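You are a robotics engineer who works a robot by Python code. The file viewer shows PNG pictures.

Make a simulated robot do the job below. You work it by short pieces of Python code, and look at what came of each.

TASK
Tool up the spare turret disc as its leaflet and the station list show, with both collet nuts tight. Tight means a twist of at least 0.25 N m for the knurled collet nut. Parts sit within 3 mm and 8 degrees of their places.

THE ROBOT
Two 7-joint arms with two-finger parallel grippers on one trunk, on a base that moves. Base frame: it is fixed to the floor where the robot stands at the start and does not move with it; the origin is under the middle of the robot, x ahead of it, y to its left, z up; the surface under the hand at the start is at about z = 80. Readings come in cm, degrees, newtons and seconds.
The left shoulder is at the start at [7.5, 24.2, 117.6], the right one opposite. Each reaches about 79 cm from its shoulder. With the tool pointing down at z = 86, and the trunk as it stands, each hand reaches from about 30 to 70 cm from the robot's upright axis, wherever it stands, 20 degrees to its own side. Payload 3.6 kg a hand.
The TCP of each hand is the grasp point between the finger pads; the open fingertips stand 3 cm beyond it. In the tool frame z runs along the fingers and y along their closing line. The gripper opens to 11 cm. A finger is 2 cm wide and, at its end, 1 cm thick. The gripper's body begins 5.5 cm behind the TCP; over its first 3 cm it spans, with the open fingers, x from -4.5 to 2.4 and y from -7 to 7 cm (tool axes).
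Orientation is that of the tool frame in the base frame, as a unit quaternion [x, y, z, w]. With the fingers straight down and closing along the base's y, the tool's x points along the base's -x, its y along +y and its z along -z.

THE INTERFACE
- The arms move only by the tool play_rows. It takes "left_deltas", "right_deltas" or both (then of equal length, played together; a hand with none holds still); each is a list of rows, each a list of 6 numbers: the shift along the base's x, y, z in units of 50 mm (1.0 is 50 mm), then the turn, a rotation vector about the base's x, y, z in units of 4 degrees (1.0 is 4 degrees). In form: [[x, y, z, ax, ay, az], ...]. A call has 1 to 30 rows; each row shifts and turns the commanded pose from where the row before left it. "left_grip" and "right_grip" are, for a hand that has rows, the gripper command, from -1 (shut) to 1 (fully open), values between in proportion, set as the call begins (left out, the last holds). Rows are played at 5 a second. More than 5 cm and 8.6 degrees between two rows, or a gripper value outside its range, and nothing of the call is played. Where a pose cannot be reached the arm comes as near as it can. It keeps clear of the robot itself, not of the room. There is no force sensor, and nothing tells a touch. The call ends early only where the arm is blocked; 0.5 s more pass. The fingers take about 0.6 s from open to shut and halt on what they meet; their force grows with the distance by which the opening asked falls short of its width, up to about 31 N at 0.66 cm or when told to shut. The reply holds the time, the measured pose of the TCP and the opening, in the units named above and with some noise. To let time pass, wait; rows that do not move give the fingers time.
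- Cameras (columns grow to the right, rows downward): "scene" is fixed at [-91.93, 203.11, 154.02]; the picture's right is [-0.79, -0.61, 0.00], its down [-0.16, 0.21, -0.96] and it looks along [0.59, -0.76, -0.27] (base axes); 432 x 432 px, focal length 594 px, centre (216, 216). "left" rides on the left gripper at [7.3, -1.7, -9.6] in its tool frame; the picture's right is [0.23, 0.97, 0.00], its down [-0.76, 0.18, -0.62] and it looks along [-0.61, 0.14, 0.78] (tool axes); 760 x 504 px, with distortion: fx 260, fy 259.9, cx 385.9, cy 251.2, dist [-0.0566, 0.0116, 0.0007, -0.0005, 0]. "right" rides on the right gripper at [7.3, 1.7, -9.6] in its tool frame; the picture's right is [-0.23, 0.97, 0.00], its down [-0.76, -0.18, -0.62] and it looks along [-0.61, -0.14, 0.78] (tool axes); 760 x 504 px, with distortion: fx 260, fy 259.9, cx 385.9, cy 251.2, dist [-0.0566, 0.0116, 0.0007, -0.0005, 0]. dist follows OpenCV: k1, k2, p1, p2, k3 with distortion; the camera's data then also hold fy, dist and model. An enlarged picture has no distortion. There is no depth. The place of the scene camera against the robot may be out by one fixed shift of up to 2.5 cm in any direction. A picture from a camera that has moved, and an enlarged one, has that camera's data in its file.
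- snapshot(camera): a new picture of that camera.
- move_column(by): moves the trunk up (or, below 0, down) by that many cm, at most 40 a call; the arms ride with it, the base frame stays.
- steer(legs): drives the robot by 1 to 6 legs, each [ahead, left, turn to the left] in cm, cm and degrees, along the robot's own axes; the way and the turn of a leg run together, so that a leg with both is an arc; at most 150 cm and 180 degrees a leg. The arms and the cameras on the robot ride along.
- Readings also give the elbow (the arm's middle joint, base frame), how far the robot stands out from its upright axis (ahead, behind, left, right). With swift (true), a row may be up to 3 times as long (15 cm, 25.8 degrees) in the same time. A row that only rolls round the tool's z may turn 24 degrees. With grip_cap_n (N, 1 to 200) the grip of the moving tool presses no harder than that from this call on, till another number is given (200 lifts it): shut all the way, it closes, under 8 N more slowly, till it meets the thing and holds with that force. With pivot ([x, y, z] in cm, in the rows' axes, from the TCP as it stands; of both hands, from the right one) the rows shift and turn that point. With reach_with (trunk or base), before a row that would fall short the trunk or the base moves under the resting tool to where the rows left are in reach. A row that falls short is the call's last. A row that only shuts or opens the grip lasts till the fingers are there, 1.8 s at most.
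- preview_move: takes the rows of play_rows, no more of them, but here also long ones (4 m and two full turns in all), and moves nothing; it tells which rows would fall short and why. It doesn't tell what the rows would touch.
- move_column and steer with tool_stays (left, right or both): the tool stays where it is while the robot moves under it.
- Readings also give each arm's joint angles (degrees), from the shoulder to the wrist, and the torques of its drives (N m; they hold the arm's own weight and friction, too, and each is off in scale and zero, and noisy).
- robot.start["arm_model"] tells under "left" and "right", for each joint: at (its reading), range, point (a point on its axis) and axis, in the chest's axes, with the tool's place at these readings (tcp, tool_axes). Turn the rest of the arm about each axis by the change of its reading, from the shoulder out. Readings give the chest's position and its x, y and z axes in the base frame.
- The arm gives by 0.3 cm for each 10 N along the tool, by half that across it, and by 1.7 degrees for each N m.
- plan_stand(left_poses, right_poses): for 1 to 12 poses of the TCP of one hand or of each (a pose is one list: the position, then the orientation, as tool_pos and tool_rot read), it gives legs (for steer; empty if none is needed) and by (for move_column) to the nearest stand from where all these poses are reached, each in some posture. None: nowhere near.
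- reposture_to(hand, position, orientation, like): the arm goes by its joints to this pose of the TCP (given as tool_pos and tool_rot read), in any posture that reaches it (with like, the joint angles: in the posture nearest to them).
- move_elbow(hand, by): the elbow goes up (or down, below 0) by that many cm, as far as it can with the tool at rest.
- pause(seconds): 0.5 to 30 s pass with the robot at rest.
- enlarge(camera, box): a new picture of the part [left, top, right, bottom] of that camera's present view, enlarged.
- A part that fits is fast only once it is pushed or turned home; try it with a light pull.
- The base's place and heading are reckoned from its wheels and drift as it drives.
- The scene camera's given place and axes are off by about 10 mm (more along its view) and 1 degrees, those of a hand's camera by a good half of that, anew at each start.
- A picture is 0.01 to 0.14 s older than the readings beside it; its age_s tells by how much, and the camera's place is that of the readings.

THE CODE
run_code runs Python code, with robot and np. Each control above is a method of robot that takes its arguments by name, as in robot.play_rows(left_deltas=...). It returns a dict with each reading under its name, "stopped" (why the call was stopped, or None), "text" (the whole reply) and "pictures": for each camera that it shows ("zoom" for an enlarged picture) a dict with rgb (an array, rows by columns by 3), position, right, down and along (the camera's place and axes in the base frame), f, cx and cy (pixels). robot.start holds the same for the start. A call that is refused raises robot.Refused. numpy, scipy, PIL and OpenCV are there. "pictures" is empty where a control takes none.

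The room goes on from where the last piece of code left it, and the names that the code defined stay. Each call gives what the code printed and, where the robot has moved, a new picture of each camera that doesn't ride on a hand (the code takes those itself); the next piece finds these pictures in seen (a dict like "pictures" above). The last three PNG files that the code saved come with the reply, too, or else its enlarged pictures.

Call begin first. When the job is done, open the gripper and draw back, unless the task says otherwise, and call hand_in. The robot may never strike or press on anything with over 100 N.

Request:
begin()

```text
The code runs in /workdir/runs/start0.
time_s: 0.0
left_tool_pos: [41.05, 39.55, 117.85]
left_tool_rot: [0.0, 1.0, 0.0, 0.0]
left_width: 11.02
left_joint angles: [150.2, 69.4, -116.4, 104.0, 163.9, -137.1, 85.8]
left_joint torques: [7.86, -6.05, 7.04, -0.8, 0.17, 0.07, 0.0]
left_elbow: [16.72, 52.35, 127.47]
right_tool_pos: [44.36, 2.85, 117.87]
right_tool_rot: [0.0, 1.0, 0.0, -0.001]
right_width: 10.98
right_joint angles: [132.4, 5.1, -98.0, 80.7, -92.6, 111.3, -142.6]
right_joint torques: [13.07, 3.88, 5.4, -2.77, 0.08, -0.19, 0.0]
right_elbow: [33.68, -23.82, 134.35]
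trunk travel left (down, up): [-29.3, 47.1]
robot x, y, heading: [-0.23, -0.1, -0.2]
stands out: [50.2, 27.5, 59.5, 30.6]
chest position: [5.58, -0.03, 117.87]
chest axes: [[0.988, 0.0, -0.1547], [0.0, 1.0, -0.0002], [0.1547, 0.0002, 0.988]]
at 0 s; pictures: scene
```

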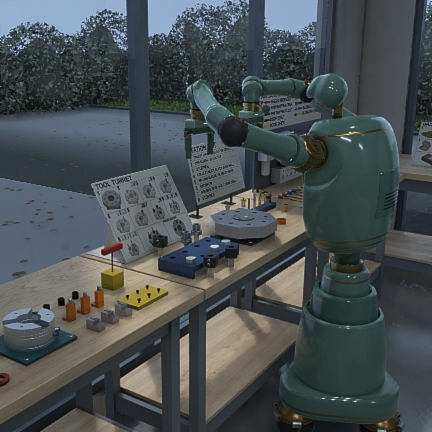

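```python
from PIL import Image
import cv2, json
def save(p,name):
    Image.fromarray(np.asarray(p['rgb']).astype(np.uint8)).save(name)
l=robot.snapshot(camera='left'); r=robot.snapshot(camera='right')
print(l['text']); print(l['pictures'].keys())
for k,v in l['pictures']['left'].items():
    if k!='rgb': print(k,v)
save(l['pictures']['left'],'l.png'); save(r['pictures']['right'],'r.png')
z=robot.enlarge(camera='scene',box=[80,130,310,330]); save(z['pictures']['zoom'],'z.png')
print(z['pictures']['zoom']['rgb'].shape)
print(robot.start['arm_model'])
```

```text
taken
dict_keys(['left'])
position [ 33.79  37.97 127.57]
right [-0.2271  0.9739 -0.0012]
down [0.7618 0.1785 0.6227]
along [ 0.6066  0.1405 -0.7825]
f 260.0
cx 385.9
cy 251.2
fy 259.9
dist [-0.0566  0.0116  0.0007 -0.0005  0.    ]
model radial
age_s 0.051
(432, 432, 3)
{'left': {'at': [150.22, 69.42, -116.4, 103.97, 163.86, -137.12, 85.78], 'range': [[-66.0, 170.0], [-23.0, 147.0], [-147.0, 147.0], [2.0, 144.0], [-164.0, 164.0], [-164.0, 164.0], [-172.0, 172.0]], 'point': [[1.94, 17.34, 0.02], [1.94, 24.15, 0.02], [3.57, 32.91, 2.88], [9.72, 52.43, 11.03], [17.56, 49.96, 16.11], [31.98, 39.55, 24.31], [32.83, 39.55, 18.87]], 'axis': [[0.0, -1.0, -0.0002], [-0.8682, -0.0001, 0.4963], [-0.1744, -0.9361, -0.3054], [0.571, 0.1565, -0.8059], [-0.7363, 0.5317, -0.4185], [-0.9306, -0.0646, 0.3602], [-0.1551, -0.0002, 0.9879]], 'slides': [False, False, False, False, False, False, False], 'tcp': [34.93, 39.55, 5.54], 'tool_axes': [[-0.9879, -0.0008, -0.1551], [-0.0008, 1.0, 0.0], [0.1551, 0.0002, -0.9879]]}, 'right': {'at': [132.35, 5.05, -97.97, 80.69, -92.56, 111.29, -142.56], 'range': [[-66.0, 170.0], [-23.0, 147.0], [-147.0, 147.0], [2.0, 144.0], [-164.0, 164.0], [-164.0, 164.0], [-172.0, 172.0]], 'point': [[1.94, -17.39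, 0.02], [1.94, -24.2, 0.01], [8.82, -25.02, 6.3], [25.35, -24.07, 20.84], [29.93, -15.95, 23.4], [35.31, 2.84, 24.69], [36.16, 2.84, 19.25]], 'axis': [[0.0, -1.0, -0.0002], [0.6741, 0.0002, -0.7387], [0.7358, -0.0882, 0.6714], [-0.6586, 0.1379, 0.7398], [0.2748, 0.9592, 0.0659], [-0.4431, 0.6879, -0.5749], [0.1541, 0.0007, -0.9881]], 'slides': [False, False, False, False, False, False, False], 'tcp': [38.24, 2.85, 5.91], 'tool_axes': [[-0.9881, -0.0001, -0.1541], [-0.0002, 1.0, 0.0006], [0.1541, 0.0007, -0.9881]]}}
at 0 s; pictures: l.png, r.png, z.png
```

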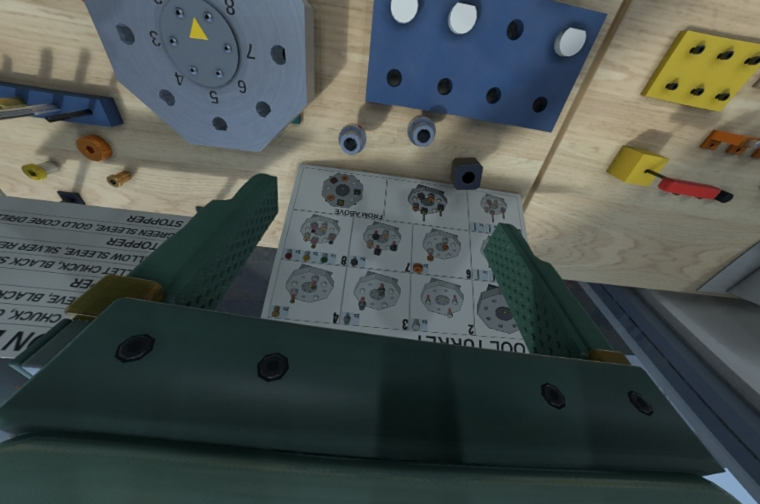

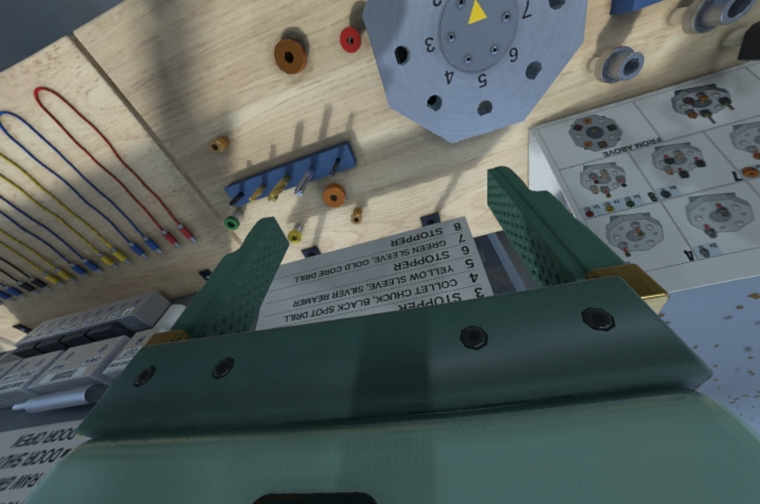

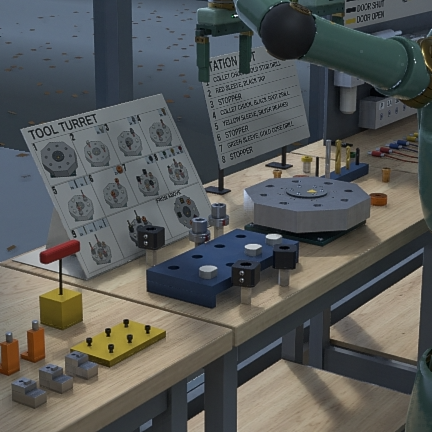

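```python
def zoom(cam,box,name,rot=True,scale=None):
    z=robot.enlarge(camera=cam,box=box)['pictures']['zoom']
    im=Image.fromarray(np.asarray(z['rgb']).astype(np.uint8))
    if rot: im=im.rotate(180)
    if scale: im=im.resize((int(im.width*scale),int(im.height*scale)),Image.LANCZOS)
    im.save(name); return z
z=zoom('left',[260,150,540,360],'a.png',scale=1.5); print(z['rgb'].shape,{k:v for k,v in z.items() if k!='rgb'})
z=zoom('scene',[180,140,255,215],'b.png',rot=False,scale=2)
z=zoom('scene',[88,160,198,270],'c.png',rot=False,scale=2)
```

```text
(505, 760, 3) {'position': array([ 33.79,  37.97, 127.57]), 'right': array([-0.2271,  0.9739, -0.0012]), 'down': array([0.7618, 0.1785, 0.6227]), 'along': array([ 0.6066,  0.1405, -0.7825]), 'f': 607.0, 'cx': 344.8, 'cy': 243.3, 'age_s': 0.051}
at 0 s; pictures: a.png, b.png, c.png
```

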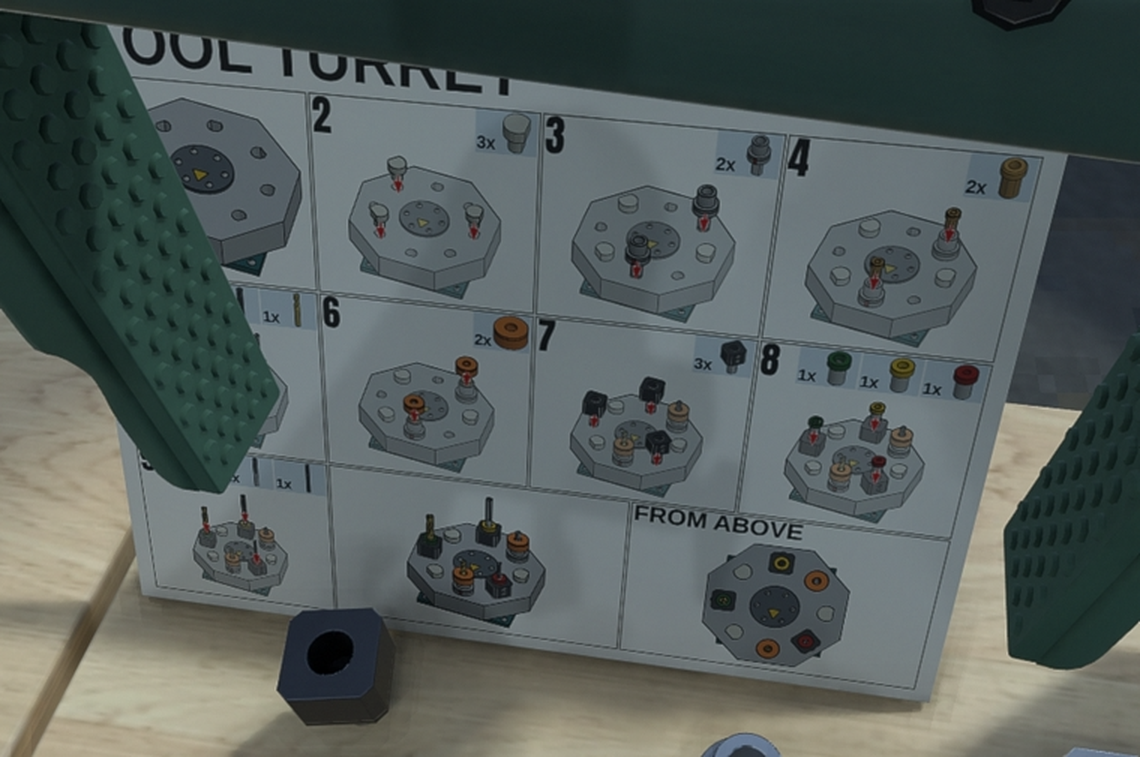

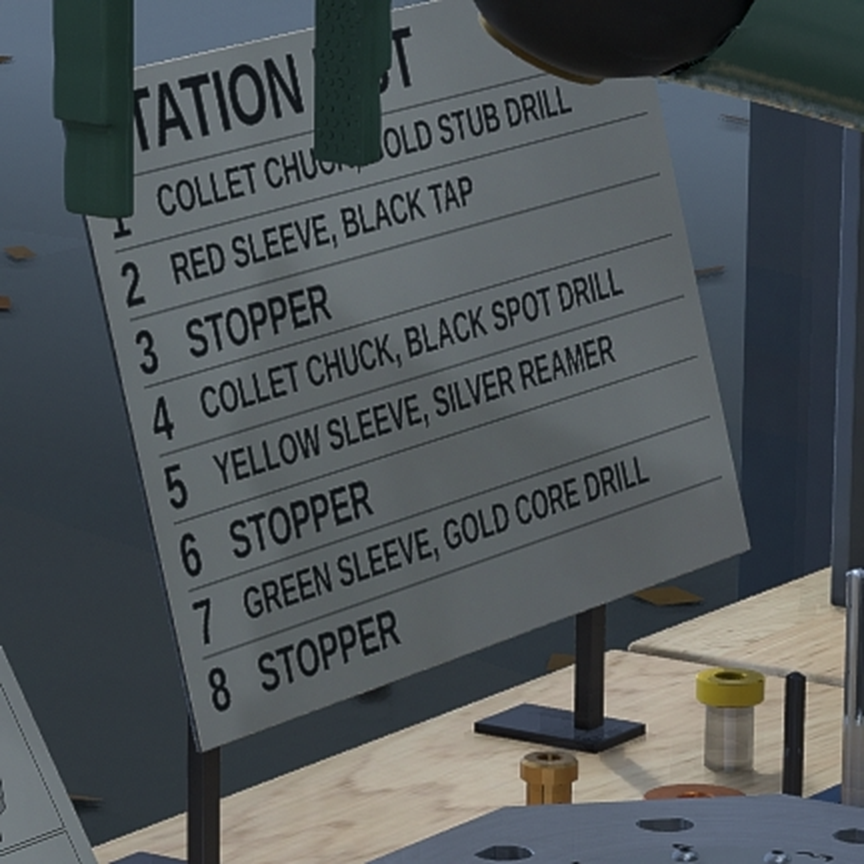

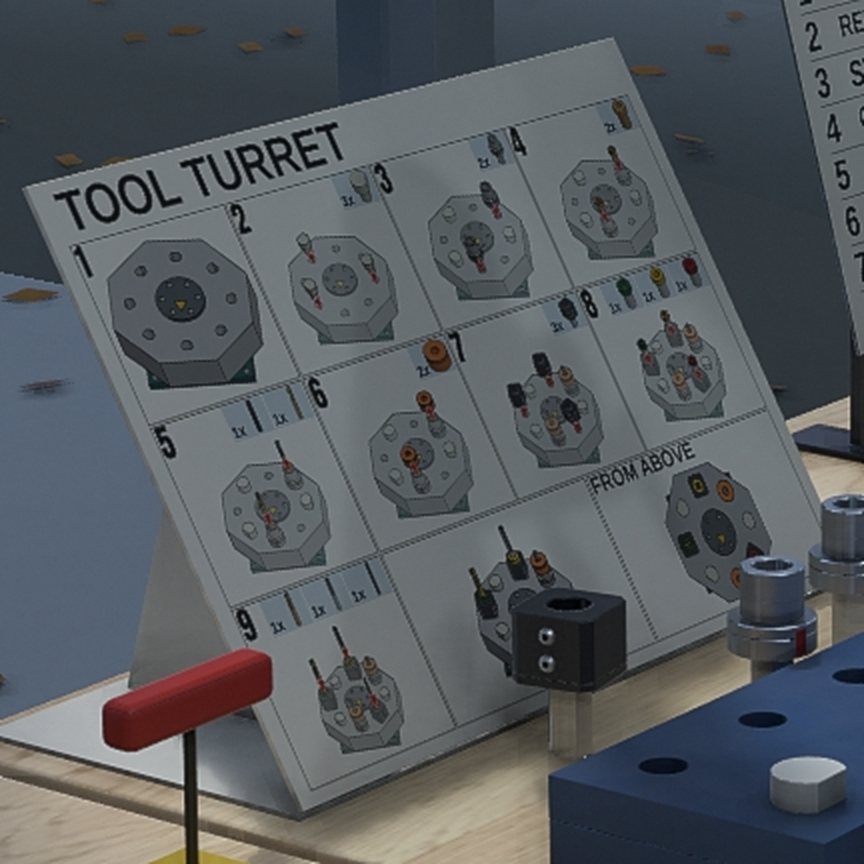

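```python
z=zoom('left',[300,165,400,228],'a.png',scale=1.5)
z=zoom('left',[390,170,520,240],'b.png',scale=1.5)
z=zoom('left',[270,205,410,290],'c.png',scale=1.5)
```

```text
at 0 s; pictures: a.png, b.png, c.png
```

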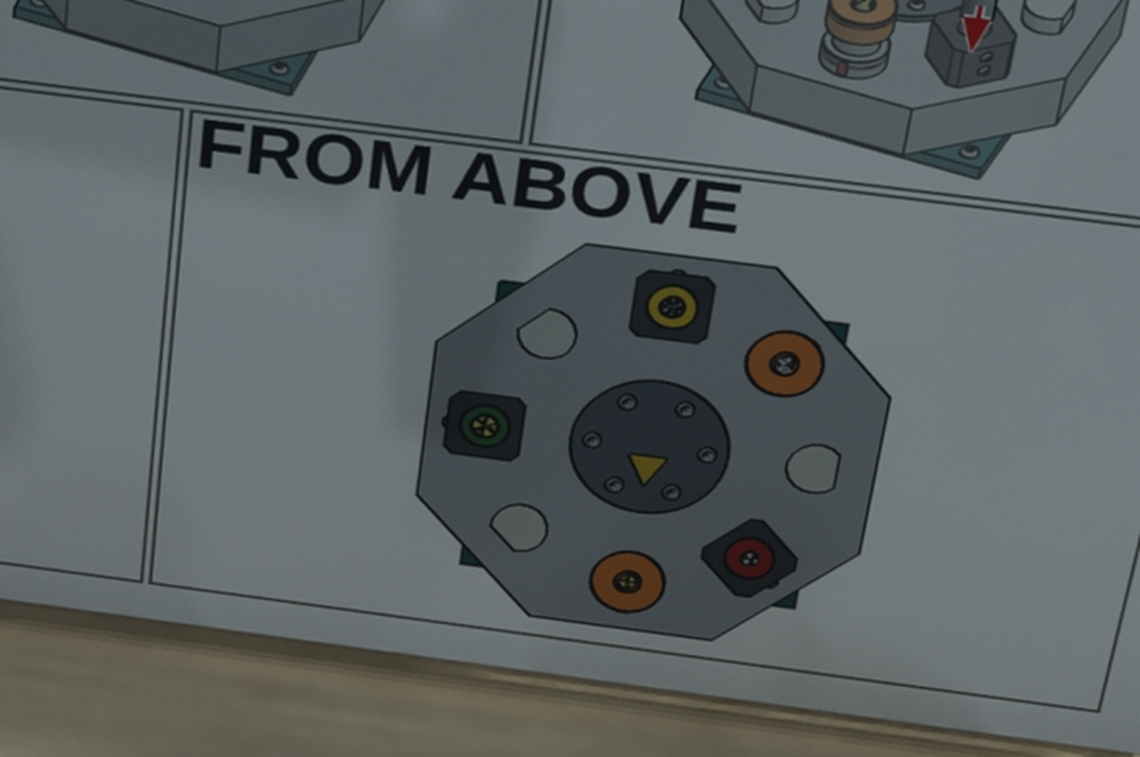

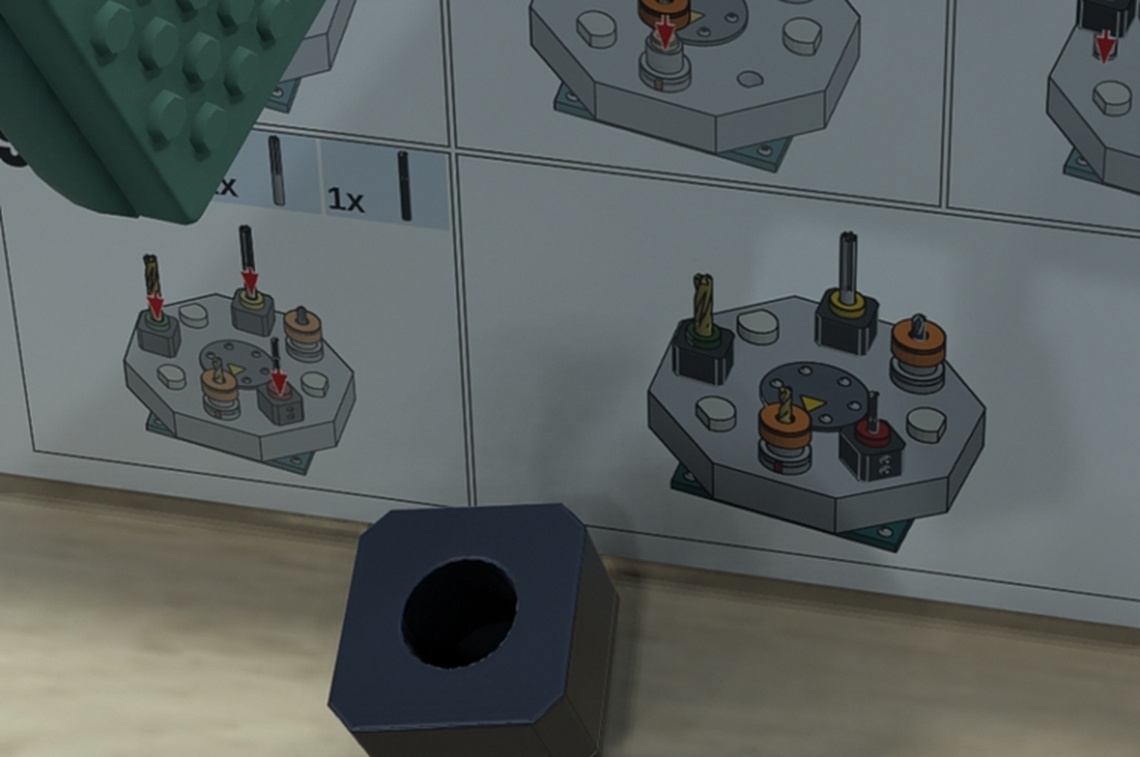

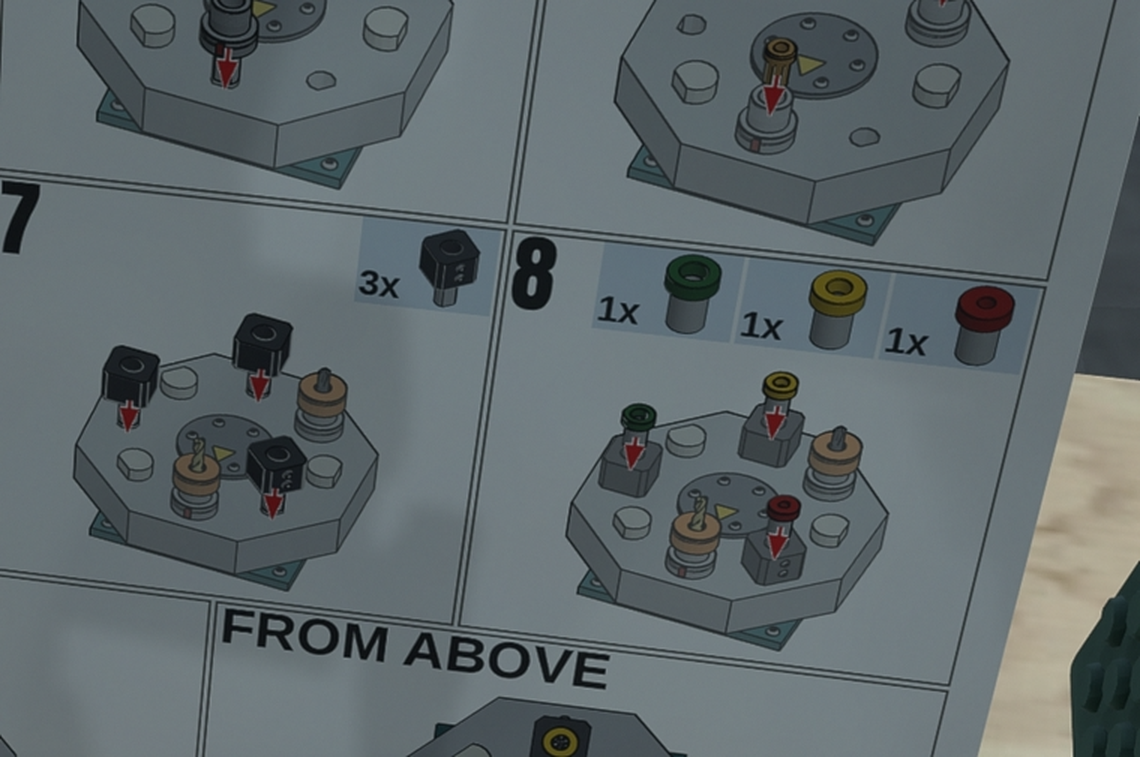

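```python
z=zoom('left',[335,250,475,335],'a.png',scale=1.5)
z=zoom('left',[330,0,620,200],'b.png',scale=1.5)
z=zoom('right',[190,20,400,260],'c.png',scale=1.5)
```

```text
at 0 s; pictures: a.png, b.png, c.png
```

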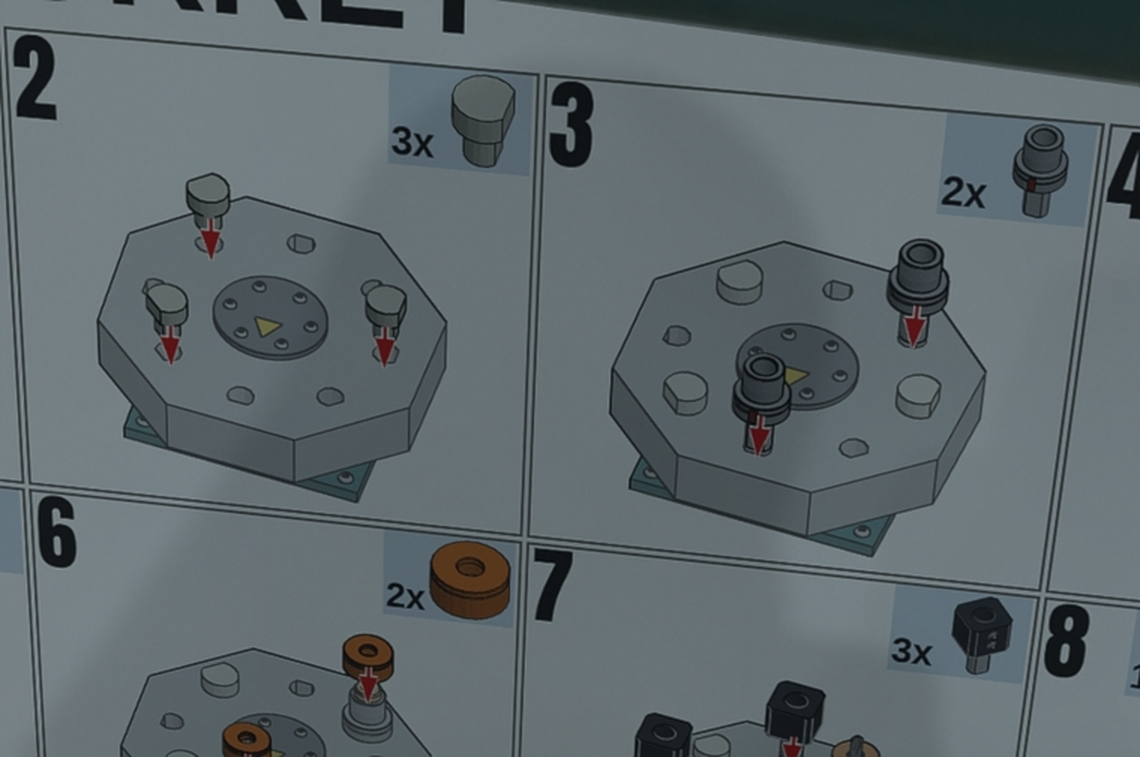

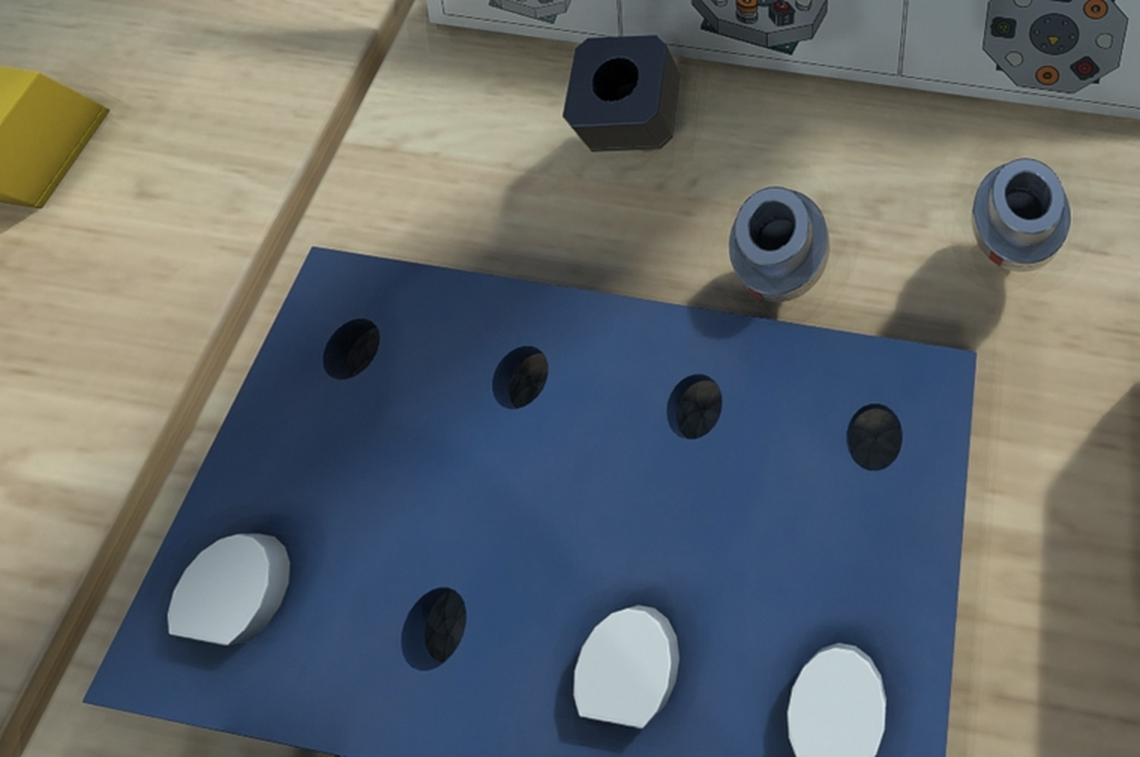

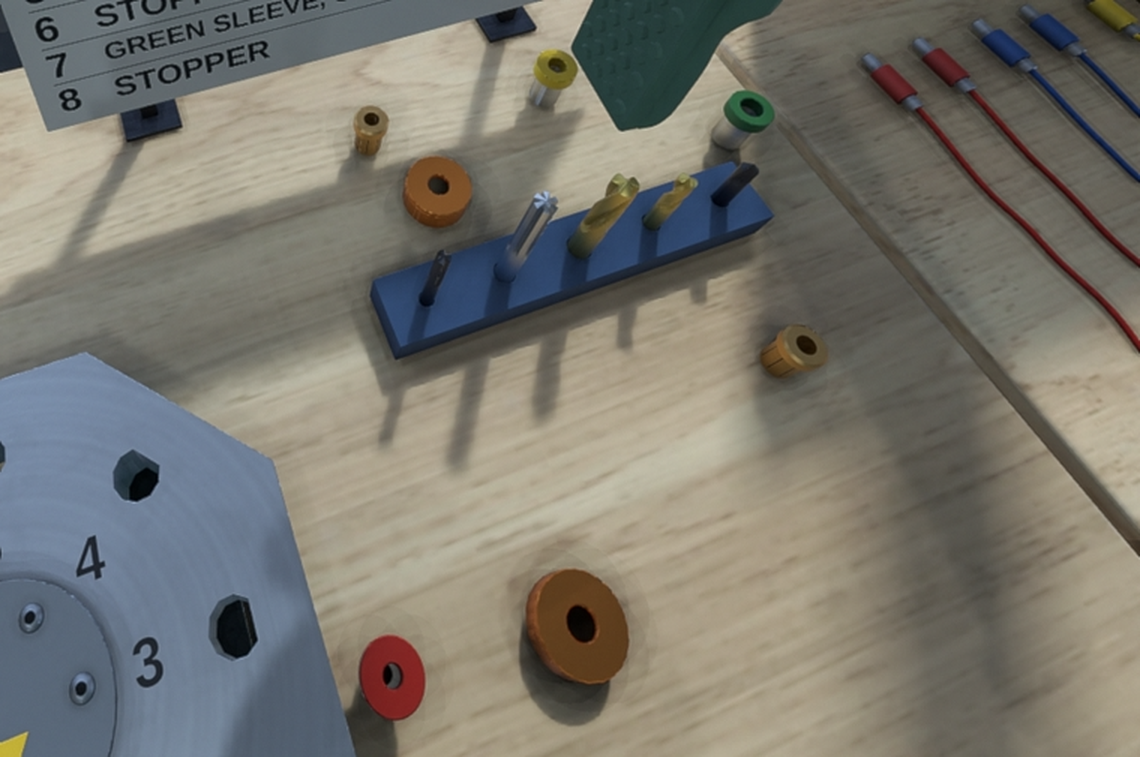

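```python
from scipy.spatial.transform import Rotation as Rot
import time
np.set_printoptions(precision=2,suppress=True,linewidth=160)
def camK(p):
    return np.array([[p['f'],0,p['cx']],[0,p.get('fy',p['f']),p['cy']],[0,0,1.]])
def camD(p): return np.array(p['dist'],float) if 'dist' in p else np.zeros(5)
def camR(p): return np.array([p['right'],p['down'],p['along']],float).T
def ray(p,uv):
    n=cv2.undistortPointsIter(np.array(uv,float).reshape(-1,1,2),camK(p),camD(p),None,None,(3,50,1e-9)).reshape(-1,2)
    d=np.c_[n,np.ones(len(n))]@camR(p).T
    return d/np.linalg.norm(d,axis=1)[:,None]
def onz(p,uv,z):
    d=ray(p,uv); o=np.array(p['position'],float)
    return (o+d*((z-o[2])/d[:,2])[:,None]).squeeze()
def proj(p,X):
    X=np.array(X,float).reshape(-1,3)
    c=(X-np.array(p['position']))@camR(p)
    x=c[:,0]/c[:,2]; y=c[:,1]/c[:,2]; k1,k2,p1,p2,k3=camD(p); r2=x*x+y*y
    f=1+k1*r2+k2*r2*r2+k3*r2**3
    xd=x*f+2*p1*x*y+p2*(r2+2*x*x); yd=y*f+p1*(r2+2*y*y)+2*p2*x*y
    K=camK(p)
    return np.c_[K[0,0]*xd+K[0,2],K[1,1]*yd+K[1,2]].squeeze()
def tri(obs):
    A=np.zeros((3,3));b=np.zeros(3)
    for p,uv in obs:
        d=ray(p,uv)[0]; M=np.eye(3)-np.outer(d,d); A+=M; b+=M@np.array(p['position'])
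    X=np.linalg.solve(A,b)
    return X,[float(np.linalg.norm(proj(p,X)-uv)) for p,uv in obs]
L0=l['pictures']['left']; R0=r['pictures']['right']
print('tri',tri([(L0,(198,29)),(R0,(477,13))]))
print('h5',tri([(L0,(220,123)),(R0,(485,108))]))
print('h4',tri([(L0,(167,97)),(R0,(434,102))]))
print('h6',tri([(L0,(263,109)),(R0,(534,70))]))
print('h3',tri([(L0,(125,34)),(R0,(402,55))]))
print('nut',tri([(L0,(92,148)),(R0,(335,196))]))
print('chuck',tri([(L0,(351,143)),(R0,(631,66))]))
print('collet',tri([(L0,(113,182)),(R0,(356,218))]))
print(l.keys())
print(robot.start.keys())
```

```text
tri (array([36.1 , 15.47, 88.14]), [3.1875737113716403, 3.1264927415206776])
h5 (array([46.73, 16.4 , 87.59]), [2.9608258024938943, 3.000918041513571])
h4 (array([44.57,  9.56, 87.68]), [4.125264538773903, 3.879382812523459])
h6 (array([43.48, 22.7 , 87.71]), [3.4742012466470125, 3.734337818866643])
h3 (array([38.34,  6.32, 87.83]), [4.7892702346013865, 3.951438939388317])
nut (array([ 57.51, -10.24,  81.9 ]), [3.3736241911124165, 2.9083761228759966])
chuck (array([45.52, 35.37, 87.54]), [2.794736936859796, 3.3457919628585806])
collet (array([62.51, -7.32, 83.51]), [4.261905504491176, 3.872410147809417])
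dict_keys(['stopped', 'text', 'taken', 'pictures'])
dict_keys(['stopped', 'text', 'time_s', 'left_tool_pos', 'left_tool_rot', 'left_width', 'left_joint angles', 'left_joint torques', 'left_elbow', 'right_tool_pos', 'right_tool_rot', 'right_width', 'right_joint angles', 'right_joint torques', 'right_elbow', 'trunk travel left (down, up)', 'robot x, y, heading', 'stands out', 'chest position', 'chest axes', 'pictures', 'arm_model'])
at 0 s; pictures: none, as the robot has not moved
```

```python
ST={}
def upd(r):
    for k in r:
        if k not in('pictures','text'): ST[k]=r[k]
    return r
upd(robot.start)
def pos(h): return np.array(ST[h+'_tool_pos'],float)
def rot(h): return Rot.from_quat(ST[h+'_tool_rot'])
def down(yaw=0,pitch=0,roll=0):
    # pitch>0: fingers lean toward the camera side (camera looks more straight down)
    return Rot.from_euler('z',yaw,degrees=True)*Rot.from_euler('y',180+pitch,degrees=True)*Rot.from_euler('x',roll,degrees=True)
CMD={h:[pos(h),rot(h)] for h in('left','right')}
def mkrows(p0,R0,p1,R1,step=2.5,astep=7.0,n=None):
    d=np.array(p1,float)-p0; rv=(R1*R0.inv()).as_rotvec(degrees=True)
    if n is None: n=max(1,int(np.ceil(max(np.linalg.norm(d)/step,np.linalg.norm(rv)/astep)-1e-9)))
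    return [list(map(float,np.r_[d/n/5,rv/n/4]))]*n
def play(h,rows,grip=None,**kw):
    r=None
    for i in range(0,len(rows),30):
        a={h+'_deltas':rows[i:i+30]}
        if grip is not None: a[h+'_grip']=float(grip)
        r=upd(robot.play_rows(**a,**kw))
        for row in rows[i:i+30]:
            CMD[h][0]=CMD[h][0]+np.array(row[:3])*5
            CMD[h][1]=Rot.from_rotvec(np.array(row[3:])*4,degrees=True)*CMD[h][1]
        if r['stopped']:
            print('STOPPED',r['stopped']); CMD[h]=[pos(h),rot(h)]; break
    return r
def err(h):
    return pos(h)-CMD[h][0],(rot(h)*CMD[h][1].inv()).as_rotvec(degrees=True)
def go(h,p=None,R=None,grip=None,step=2.5,astep=7.0,v=True,**kw):
    p0,R0=CMD[h]
    if p is None: p=p0
    if R is None: R=R0
    r=play(h,mkrows(p0,R0,p,R,step,astep),grip,**kw)
    if v: print(h,'at',pos(h),'err',*err(h),'w',ST[h+'_width'],'t',ST['time_s'])
    return r
def prev(h,poses):
    p0,R0=CMD[h]; rows=[]
    for p,R in poses:
        rows+=mkrows(p0,R0,p,R,n=1); p0,R0=np.array(p,float),R
    r=robot.preview_move(**{h+'_deltas':rows}); print(r['text']); return r
def snap(h):
    p=robot.snapshot(camera=h)['pictures'][h]; p=dict(p); p['tp']=pos(h); p['tR']=rot(h); p['hand']=h
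    return p
print(onz(L0,[(303,165),(521,193)],80), onz(R0,[(430,218),(311,252)],80))
print(down(0,20).as_matrix())
r=go('left',[33,38,115],down(0,15))
print(r['text'])
r=go('right',[33,-2,115],down(0,15))
L1=snap('left');R1=snap('right')
def show(p,name,scale=1.5,rot=True):
    im=Image.fromarray(np.asarray(p['rgb']).astype(np.uint8))
    if rot: im=im.rotate(180)
    im.resize((int(im.width*scale),int(im.height*scale)),Image.LANCZOS).save(name)
show(L1,'a.png',rot=False);show(R1,'b.png',rot=False)
```

```text
[[54.14 26.76 80.  ]
 [49.85 69.61 80.  ]] [[ 67.13   7.    80.  ]
 [ 70.06 -21.29  80.  ]]
[[-0.94  0.   -0.34]
 [ 0.    1.    0.  ]
 [ 0.34  0.   -0.94]]
left at [ 39.07  39.21 117.16] err [6.07 1.21 2.16] [  0.23 -11.45  -0.03] w 11.02 t 1.0
time_s: 1.0
left_tool_pos: [39.07, 39.21, 117.16]
left_tool_rot: [0.0, 1.0, 0.002, -0.031]
left_width: 11.02
left_joint angles: [168.4, 65.4, -140.5, 107.1, 164.0, -126.9, 77.1]
left_joint torques: [6.85, -7.45, 7.16, -1.66, 0.2, 0.0, 0.05]
left_elbow: [14.57, 51.73, 130.37]
left hand out of reach, approached as far as the arm can: row 2 (row 2: joint 1, 5 at its end (1 is at the shoulder); short by 2.3 cm and 4.0 degrees)
right_tool_pos: [44.35, 2.81, 117.9]
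right_tool_rot: [0.0, 1.0, 0.0, -0.001]
right_width: 10.98
right_joint angles: [132.3, 5.1, -98.0, 80.6, -92.5, 111.3, -142.6]
right_joint torques: [13.44, 4.07, 5.56, -3.04, 0.06, -0.22, -0.02]
right_elbow: [33.68, -23.82, 134.35]
left joints allow a turn about the tool's z of: [250.0, -90.0]
trunk travel left (down, up): [-29.3, 47.1]
robot x, y, heading: [-0.23, -0.1, -0.2]
stands out: [50.2, 27.5, 59.3, 30.6]
chest position: [5.54, -0.04, 117.92]
chest axes: [[0.9881, 0.0001, -0.154], [-0.0001, 1.0, 0.0], [0.154, 0.0, 0.9881]]
right at [ 33.03  -1.87 115.12] err [0.03 0.13 0.12] [ 0.1  -0.3  -0.13] w 10.98 t 2.6
at 3 s; pictures: scene, a.png, b.png
```

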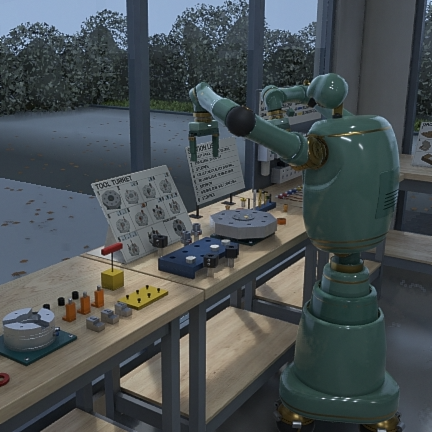

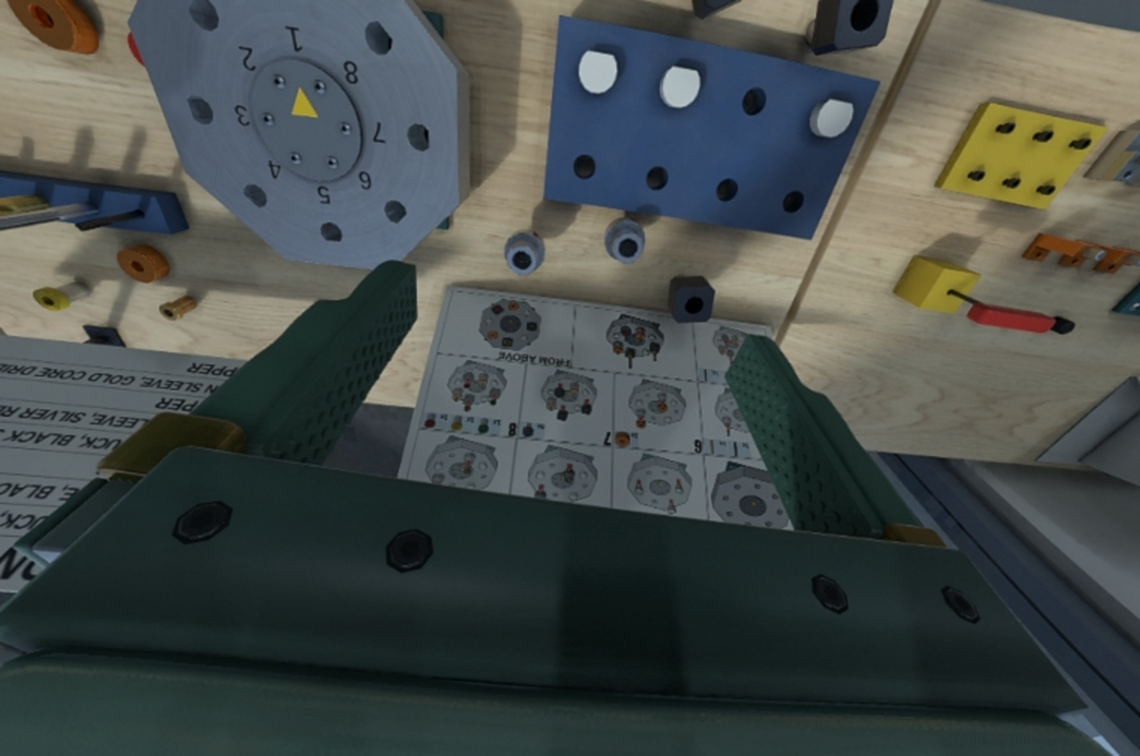

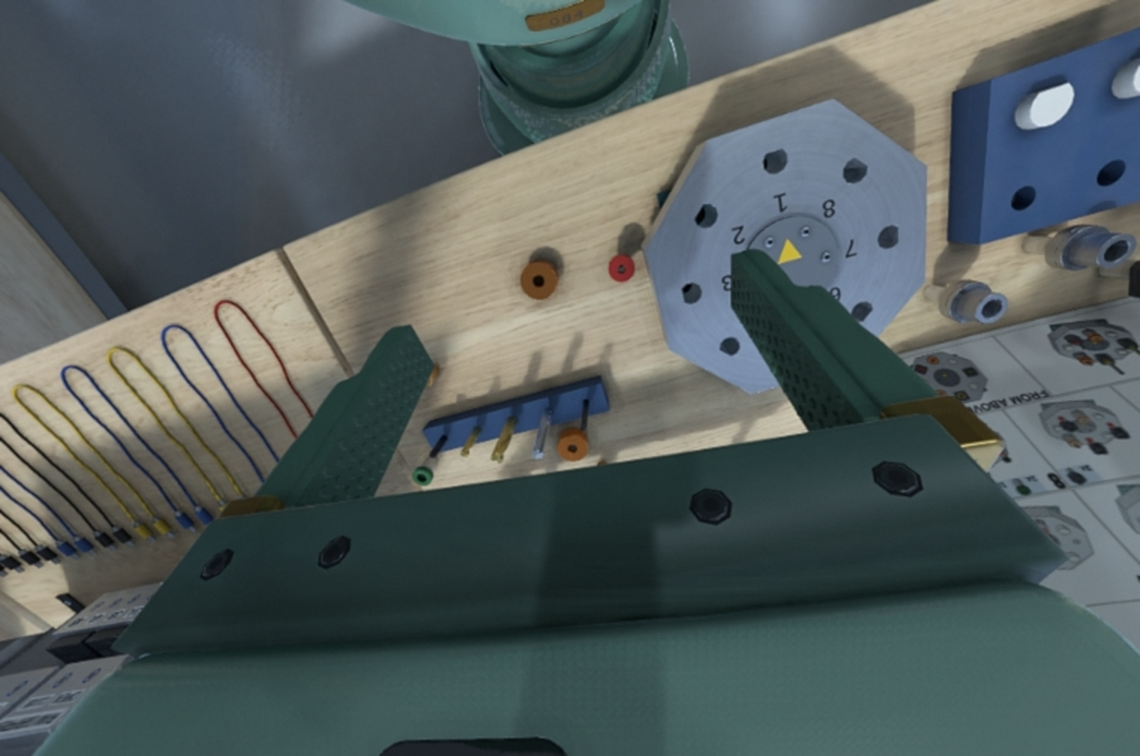

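```python
from scipy.optimize import least_squares
AM=robot.start['arm_model']
def fk(h,q,chest=None,full=False):
    m=AM[h]; Rr=np.eye(3); t=np.zeros(3); pts=[];axs=[]
    for i in range(7):
        a=np.array(m['axis'][i]); a=a/np.linalg.norm(a); p=np.array(m['point'][i])
        pts.append(Rr@p+t); axs.append(Rr@a)
        Ri=Rot.from_rotvec(a*np.radians(q[i]-m['at'][i])).as_matrix()
        t=Rr@(p-Ri@p)+t; Rr=Rr@Ri
    tcp=Rr@np.array(m['tcp'])+t; Rt=Rr@np.array(m['tool_axes']).T
    cp,cR=chest if chest else (np.array(ST['chest position']),np.array(ST['chest axes']).T)
    if full: return cp+cR@tcp,cR@Rt,np.array(pts)@cR.T+cp,np.array(axs)@cR.T
    return cp+cR@tcp,cR@Rt
for h in('left','right'):
    p,R,pts,axs=fk(h,ST[h+'_joint angles'],full=True); print(h,p,pos(h),Rot.from_matrix(R).as_quat(),pts[3],ST[h+'_elbow']); print(pts)
def play(h,rows,grip=None,**kw):
    r=None
    for i in range(0,len(rows),30):
        a={h+'_deltas':rows[i:i+30]}
        if grip is not None: a[h+'_grip']=float(grip)
        r=upd(robot.play_rows(**a,**kw))
        for row in rows[i:i+30]:
            CMD[h][0]=CMD[h][0]+np.array(row[:3])*5
            CMD[h][1]=Rot.from_rotvec(np.array(row[3:])*4,degrees=True)*CMD[h][1]
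        extra=[t for t in r['text'].split('\n') if t.split(':')[0] not in r and 'joints allow' not in t]
        if extra: print('MSG',extra)
        if r['stopped'] or 'out of reach' in r['text']:
            print('STOPPED',r['stopped']); CMD[h]=[pos(h),rot(h)]; r['short']=True; break
    return r
CMD['left']=[pos('left'),rot('left')]
r=play('left',[[0]*6]); print(pos('left'),err('left'),r.keys())
def ik(h,p,R,q0,chest=None,w=0.02,qref=None):
    rg=np.array(AM[h]['range']); mid=rg.mean(1); half=(rg[:,1]-rg[:,0])/2
    q=np.array(q0,float); Rm=R.as_matrix()
    for it in range(80):
        pp,RR,pts,axs=fk(h,q,chest,True)
        e=np.r_[np.array(p)-pp,20*Rot.from_matrix(Rm@RR.T).as_rotvec()]
        J=np.vstack([np.cross(axs,pp-pts).T,20*axs.T])*np.pi/180
        Jp=J.T@np.linalg.inv(J@J.T+1e-4*np.eye(6))
        u=(q-mid)/half; g=-np.sign(u)*np.abs(u)**5*half*w*3
        dq=Jp@e+(np.eye(7)-np.linalg.pinv(J)@J)@g*(it<65)
        dq*=min(1,20/np.abs(dq).max()+1e-12)
        q=np.clip(q+dq,rg[:,0],rg[:,1])
    pp,RR,pts,axs=fk(h,q,chest,True)
    e=np.r_[np.array(p)-pp,20*Rot.from_matrix(Rm@RR.T).as_rotvec()]
    return q,np.linalg.norm(e),np.min(np.minimum(q-rg[:,0],rg[:,1]-q)),pts
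def iks(h,p,R,n=14,chest=None):
    rg=np.array(AM[h]['range']); rs=np.random.RandomState(0); out=[]
    for i in range(n):
        q,e,m,pts=ik(h,p,R,rg[:,0]+rs.rand(7)*(rg[:,1]-rg[:,0]),chest)
        if e<0.1 and not any(np.abs(q-o[0]).max()<15 for o in out): out.append((q,m,pts))
    return sorted(out,key=lambda o:-o[1])
t=time.time()
for h,p in(('left',[37,15,95]),('right',[37,15,95]),('left',[25,50,88])):
    print(h,p)
    for q,m,pts in iks(h,p,down(0)): print('  ',q.round(0),round(m),'elbow',pts[3],'wrist',pts[5])
print(time.time()-t)
```

```text
left [ 38.94  39.13 117.09] [ 39.09  39.21 117.15] [-0.    1.    0.   -0.03] [ 14.72  51.71 130.56] [14.77, 51.68, 130.74]
[[  7.48  17.29 117.64]
 [  7.48  24.1  117.64]
 [  8.84  32.61 121.28]
 [ 14.72  51.71 130.56]
 [ 23.67  49.23 133.21]
 [ 40.16  39.06 136.05]
 [ 39.8   39.08 130.56]]
right [ 32.89  -1.93 115.08] [ 33.03  -1.87 115.12] [ 0.    0.99  0.   -0.13] [ 34.57 -30.69 132.  ] [34.81, -30.76, 132.22]
[[  7.48 -17.44 117.64]
 [  7.48 -24.25 117.63]
 [ 15.37 -27.01 121.83]
 [ 34.57 -30.69 132.  ]
 [ 37.34 -21.53 133.4 ]
 [ 37.73  -1.95 133.46]
 [ 36.33  -1.95 128.14]]
[ 39.09  39.23 117.14] (array([ 0.  ,  0.02, -0.01]), array([-0.,  0.,  0.])) dict_keys(['stopped', 'text', 'time_s', 'left_tool_pos', 'left_tool_rot', 'left_width', 'left_joint angles', 'left_joint torques', 'left_elbow', 'right_tool_pos', 'right_tool_rot', 'right_width', 'right_joint angles', 'right_joint torques', 'right_elbow', "left joints allow a turn about the tool's z of", 'trunk travel left (down, up)', 'robot x, y, heading', 'stands out', 'chest position', 'chest axes', 'pictures'])
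left [37, 15, 95]
   [  93.   44.  -91.  129.  118. -108.  120.] 15 elbow [ 31.95  43.49 114.93] wrist [ 37.  15. 114.]
   [ 109.   41. -109.  129. -118.   90. -120.] 15 elbow [ 32.47  42.67 121.19] wrist [ 36.99  15.   114.  ]
right [37, 15, 95]
   [ 108.  -16. -105.   82. -105.   88. -111.] 7 elbow [ 36.5  -13.01 121.32] wrist [ 37.    15.   114.01]
left [25, 50, 88]
   [  87.   -5.  104.  125.  -40. -102.  -91.] 18 elbow [ 38.    24.4  110.59] wrist [ 24.99  50.   107.  ]
   [164.  46. 136. 125. 118. -13.   8.] 6 elbow [ 17.96  48.   135.  ] wrist [ 24.99  50.01 107.  ]
   [ 105.  114. -116.  125. -130.   89.  168.] 4 elbow [ -2.47  53.74 115.33] wrist [ 24.99  50.   107.  ]
   [-28. 143. -44. 125.  37.   7.  85.] 4 elbow [ 23.46  44.42 135.36] wrist [ 25.  50. 107.]
   [   0.  124.  -48.  125.  -92.   31. -170.] 2 elbow [ 11.7   51.28 132.67] wrist [ 24.99  50.   107.  ]
   [ 162.  142. -136.  125.  162.  159.  104.] 2 elbow [-1.11 44.73 95.66] wrist [ 25.  50. 107.]
   [ 169.   50.  135.  125.  -80.   19. -172.] 0 elbow [ 15.69  49.28 134.4 ] wrist [ 24.99  50.   107.  ]
5.414808511734009
at 3 s; pictures: scene
```

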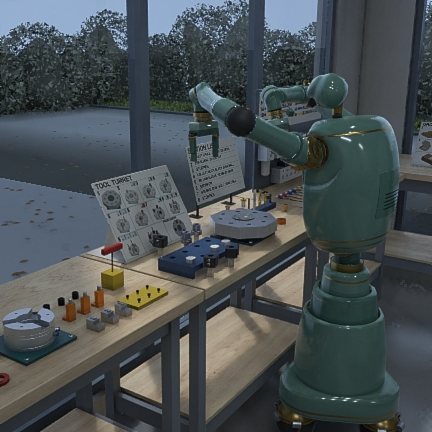

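```python
print(onz(R1,np.array([(283,247),(700,85),(920,0),(0,362)])/1.5,80))
print('green',tri([(R0,(232,223)),(R1,(423/1.5,477/1.5))]))
print('red',tri([(R0,(350,40)),(R1,(621/1.5,268/1.5))]))
print('nut2',tri([(R0,(288,57)),(R1,(539/1.5,281/1.5))]))
print('yellow',tri([(R0,(294,238)),(L1,(47/1.5,297/1.5))]))
print('hold',onz(L1,np.array([(865,12),(693,304)])/1.5,87.5))
z=zoom('scene',[180,250,420,432],'a.png',rot=False,scale=2)
z=zoom('scene',[150,215,250,295],'b.png',rot=False,scale=2)
z=zoom('scene',[225,175,300,245],'c.png',rot=False,scale=2)
```

```text
[[ 24.04 -38.98  80.  ]
 [ 19.7   11.16  80.  ]
 [ 17.34  31.5   80.  ]
 [ 28.26 -92.81  80.  ]]
green (array([ 56.3 , -30.93,  84.97]), [0.04195099954318051, 0.07789526599283834])
red (array([34.84,  0.19, 84.93]), [0.2535576644100994, 0.23885218960994573])
nut2 (array([34.52, -8.73, 83.81]), [0.6683114873279687, 0.5740847345397625])
yellow (array([ 63.69, -21.29,  83.74]), [2.1379575489395655, 2.424460434091758])
hold [[20.28 58.57 87.5 ]
 [47.01 54.64 87.5 ]]
at 3 s; pictures: a.png, b.png, c.png
```

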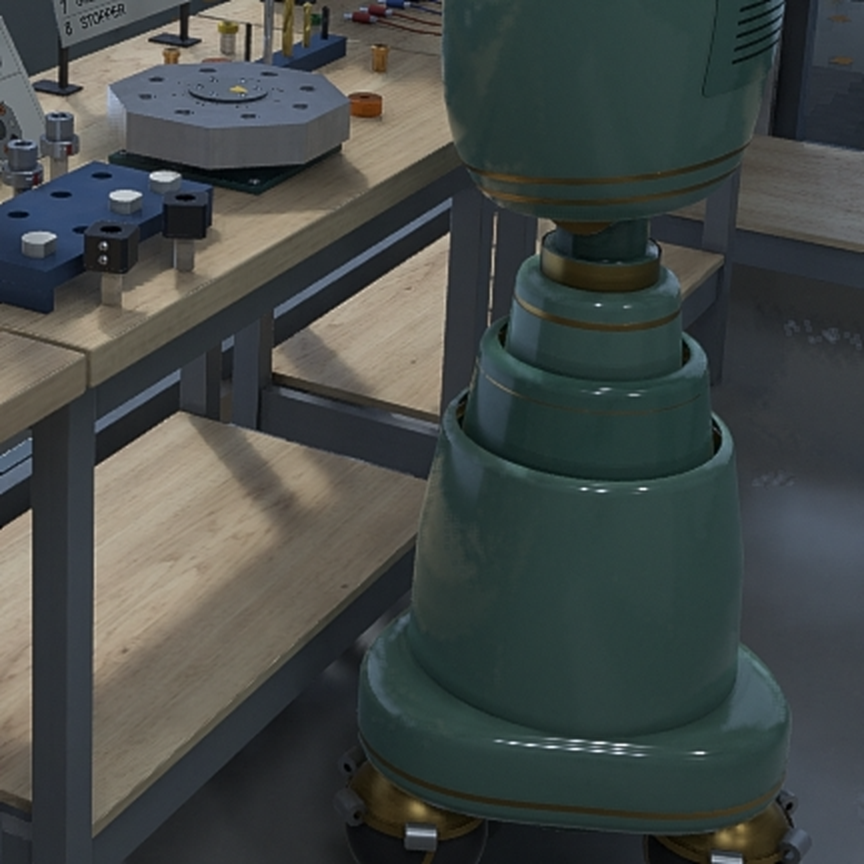

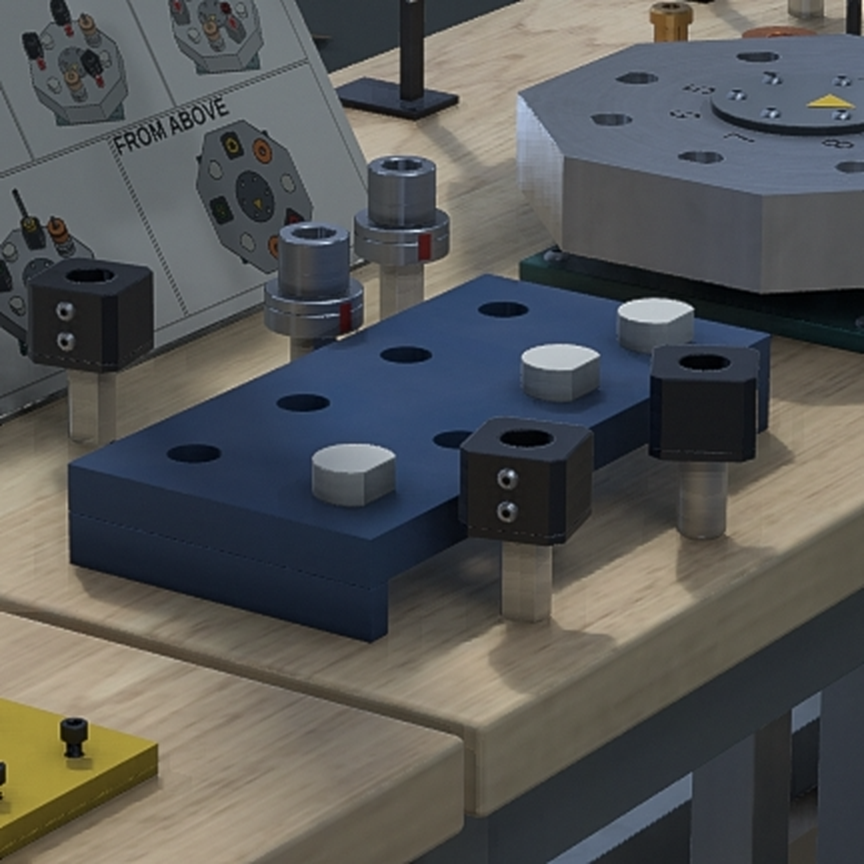

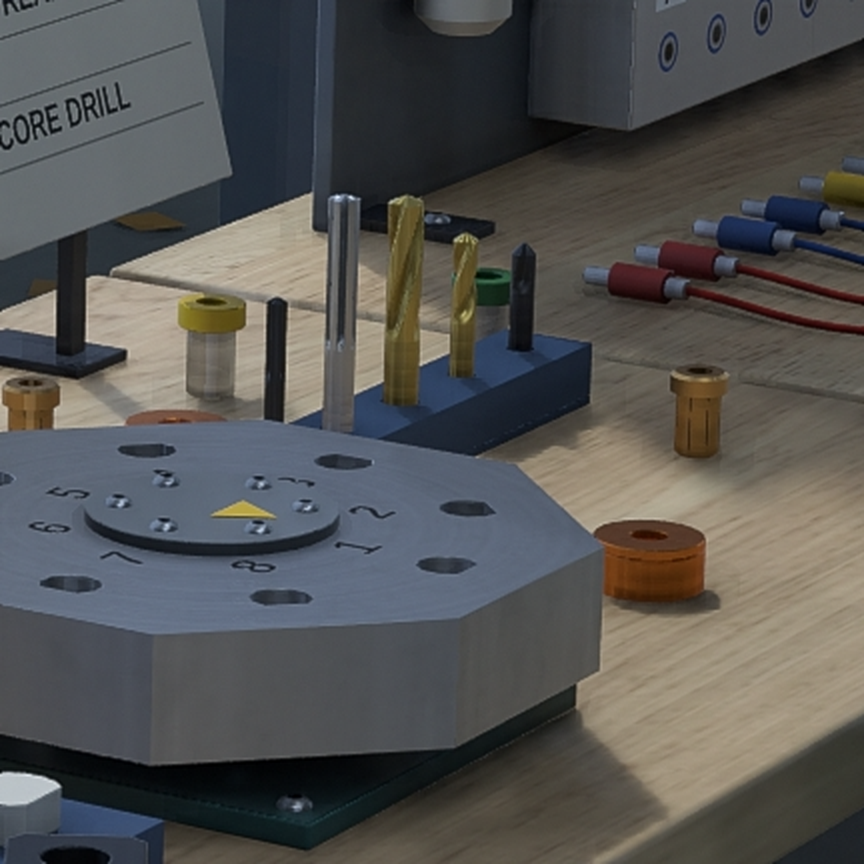

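```python
def chest_at(dx,dy,dz,dth=0):
    Rz=Rot.from_euler('z',dth,degrees=True).as_matrix()
    return (Rz@np.array([5.8,0,117.9+dz])+[dx,dy,0],Rz@np.array(robot.start['chest axes']).T)
LT=[[28.5,14.5,92],[38.3,6.3,90],[44.6,9.5,95],[43.5,22.7,90],[30.5,21,90],[26,38,86],[24,58,86],[21,47,86],[20.3,58.6,96],[47,54.6,86],[45.5,35.4,87]]
RT=[[56.3,-31,85],[63.7,-21.3,85],[62.5,-7.3,84],[34.5,-8.7,83],[34.8,0.2,85],[28.5,14.5,96],[44.6,9.5,96],[46.5,16,103],[36.7,24.3,95],[36.7,24.3,105]]
def marg(h,T,ch,q0):
    out=[];rg=np.array(AM[h]['range'])
    for p in T:
        best=-99
        for yaw in(0,90):
            q,e,m,pts=ik(h,p,down(yaw),q0,ch)
            if e<0.1:
                best=np.min(np.minimum(q-rg[:,0],rg[:,1]-q)[:6]); break
        out.append(round(best))
    return out
for c in[(0,0,0),(0,0,10),(-8,0,0),(-8,0,10),(-8,10,8)]:
    print('L',c,marg('left',LT,chest_at(*c),[80,40,-70,110,100,-100,90]),marg('left',LT,chest_at(*c),[80,40,-70,110,-90,90,-90]))
for c in[(0,0,0),(0,5,-5),(0,10,-5),(0,5,-5,10),(0,5,0,15)]:
    print('R',c,marg('right',RT,chest_at(*c),[100,0,-95,80,-95,90,-100]))
```

```text
L (0, 0, 0) [-99, 27, 36, 28, 1, 4, 35, 11, 22, 55, 39] [-99, 27, 36, 28, 1, 4, 35, 11, 20, 49, 33]
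L (0, 0, 10) [9, 36, 41, 37, 12, 17, 46, 23, 32, 59, 49] [9, 28, 31, 30, 11, 17, 46, 23, 31, 56, 31]
L (-8, 0, 0) [15, 45, 44, 48, 17, 17, 45, 21, 35, 43, 57] [15, 34, 36, 32, 17, 17, 45, 21, 32, 43, 32]
L (-8, 0, 10) [23, 43, 45, 57, 26, 29, 57, 32, 41, -99, 68] [23, 30, 33, 31, 26, 29, 56, 32, 41, -99, 33]
L (-8, 10, 8) [30, 27, 28, 50, 29, 21, 35, 18, 21, 55, 61] [29, 23, 26, 32, 28, 21, 35, 18, 21, 49, 32]
R (0, 0, 0) [32, -99, 21, 23, 30, 6, 16, 2, -99, -99]
R (0, 5, -5) [-99, -99, 33, 14, 22, 15, 26, 13, -99, 0]
R (0, 10, -5) [-99, -99, 35, 11, 17, 24, 35, 23, 9, 10]
R (0, 5, -5, 10) [-99, -99, 35, 5, 13, 25, 40, 28, 12, 13]
R (0, 5, 0, 15) [40, 36, 36, 6, 13, 22, 37, 35, 18, 19]
at 3 s; pictures: none, as the robot has not moved
```

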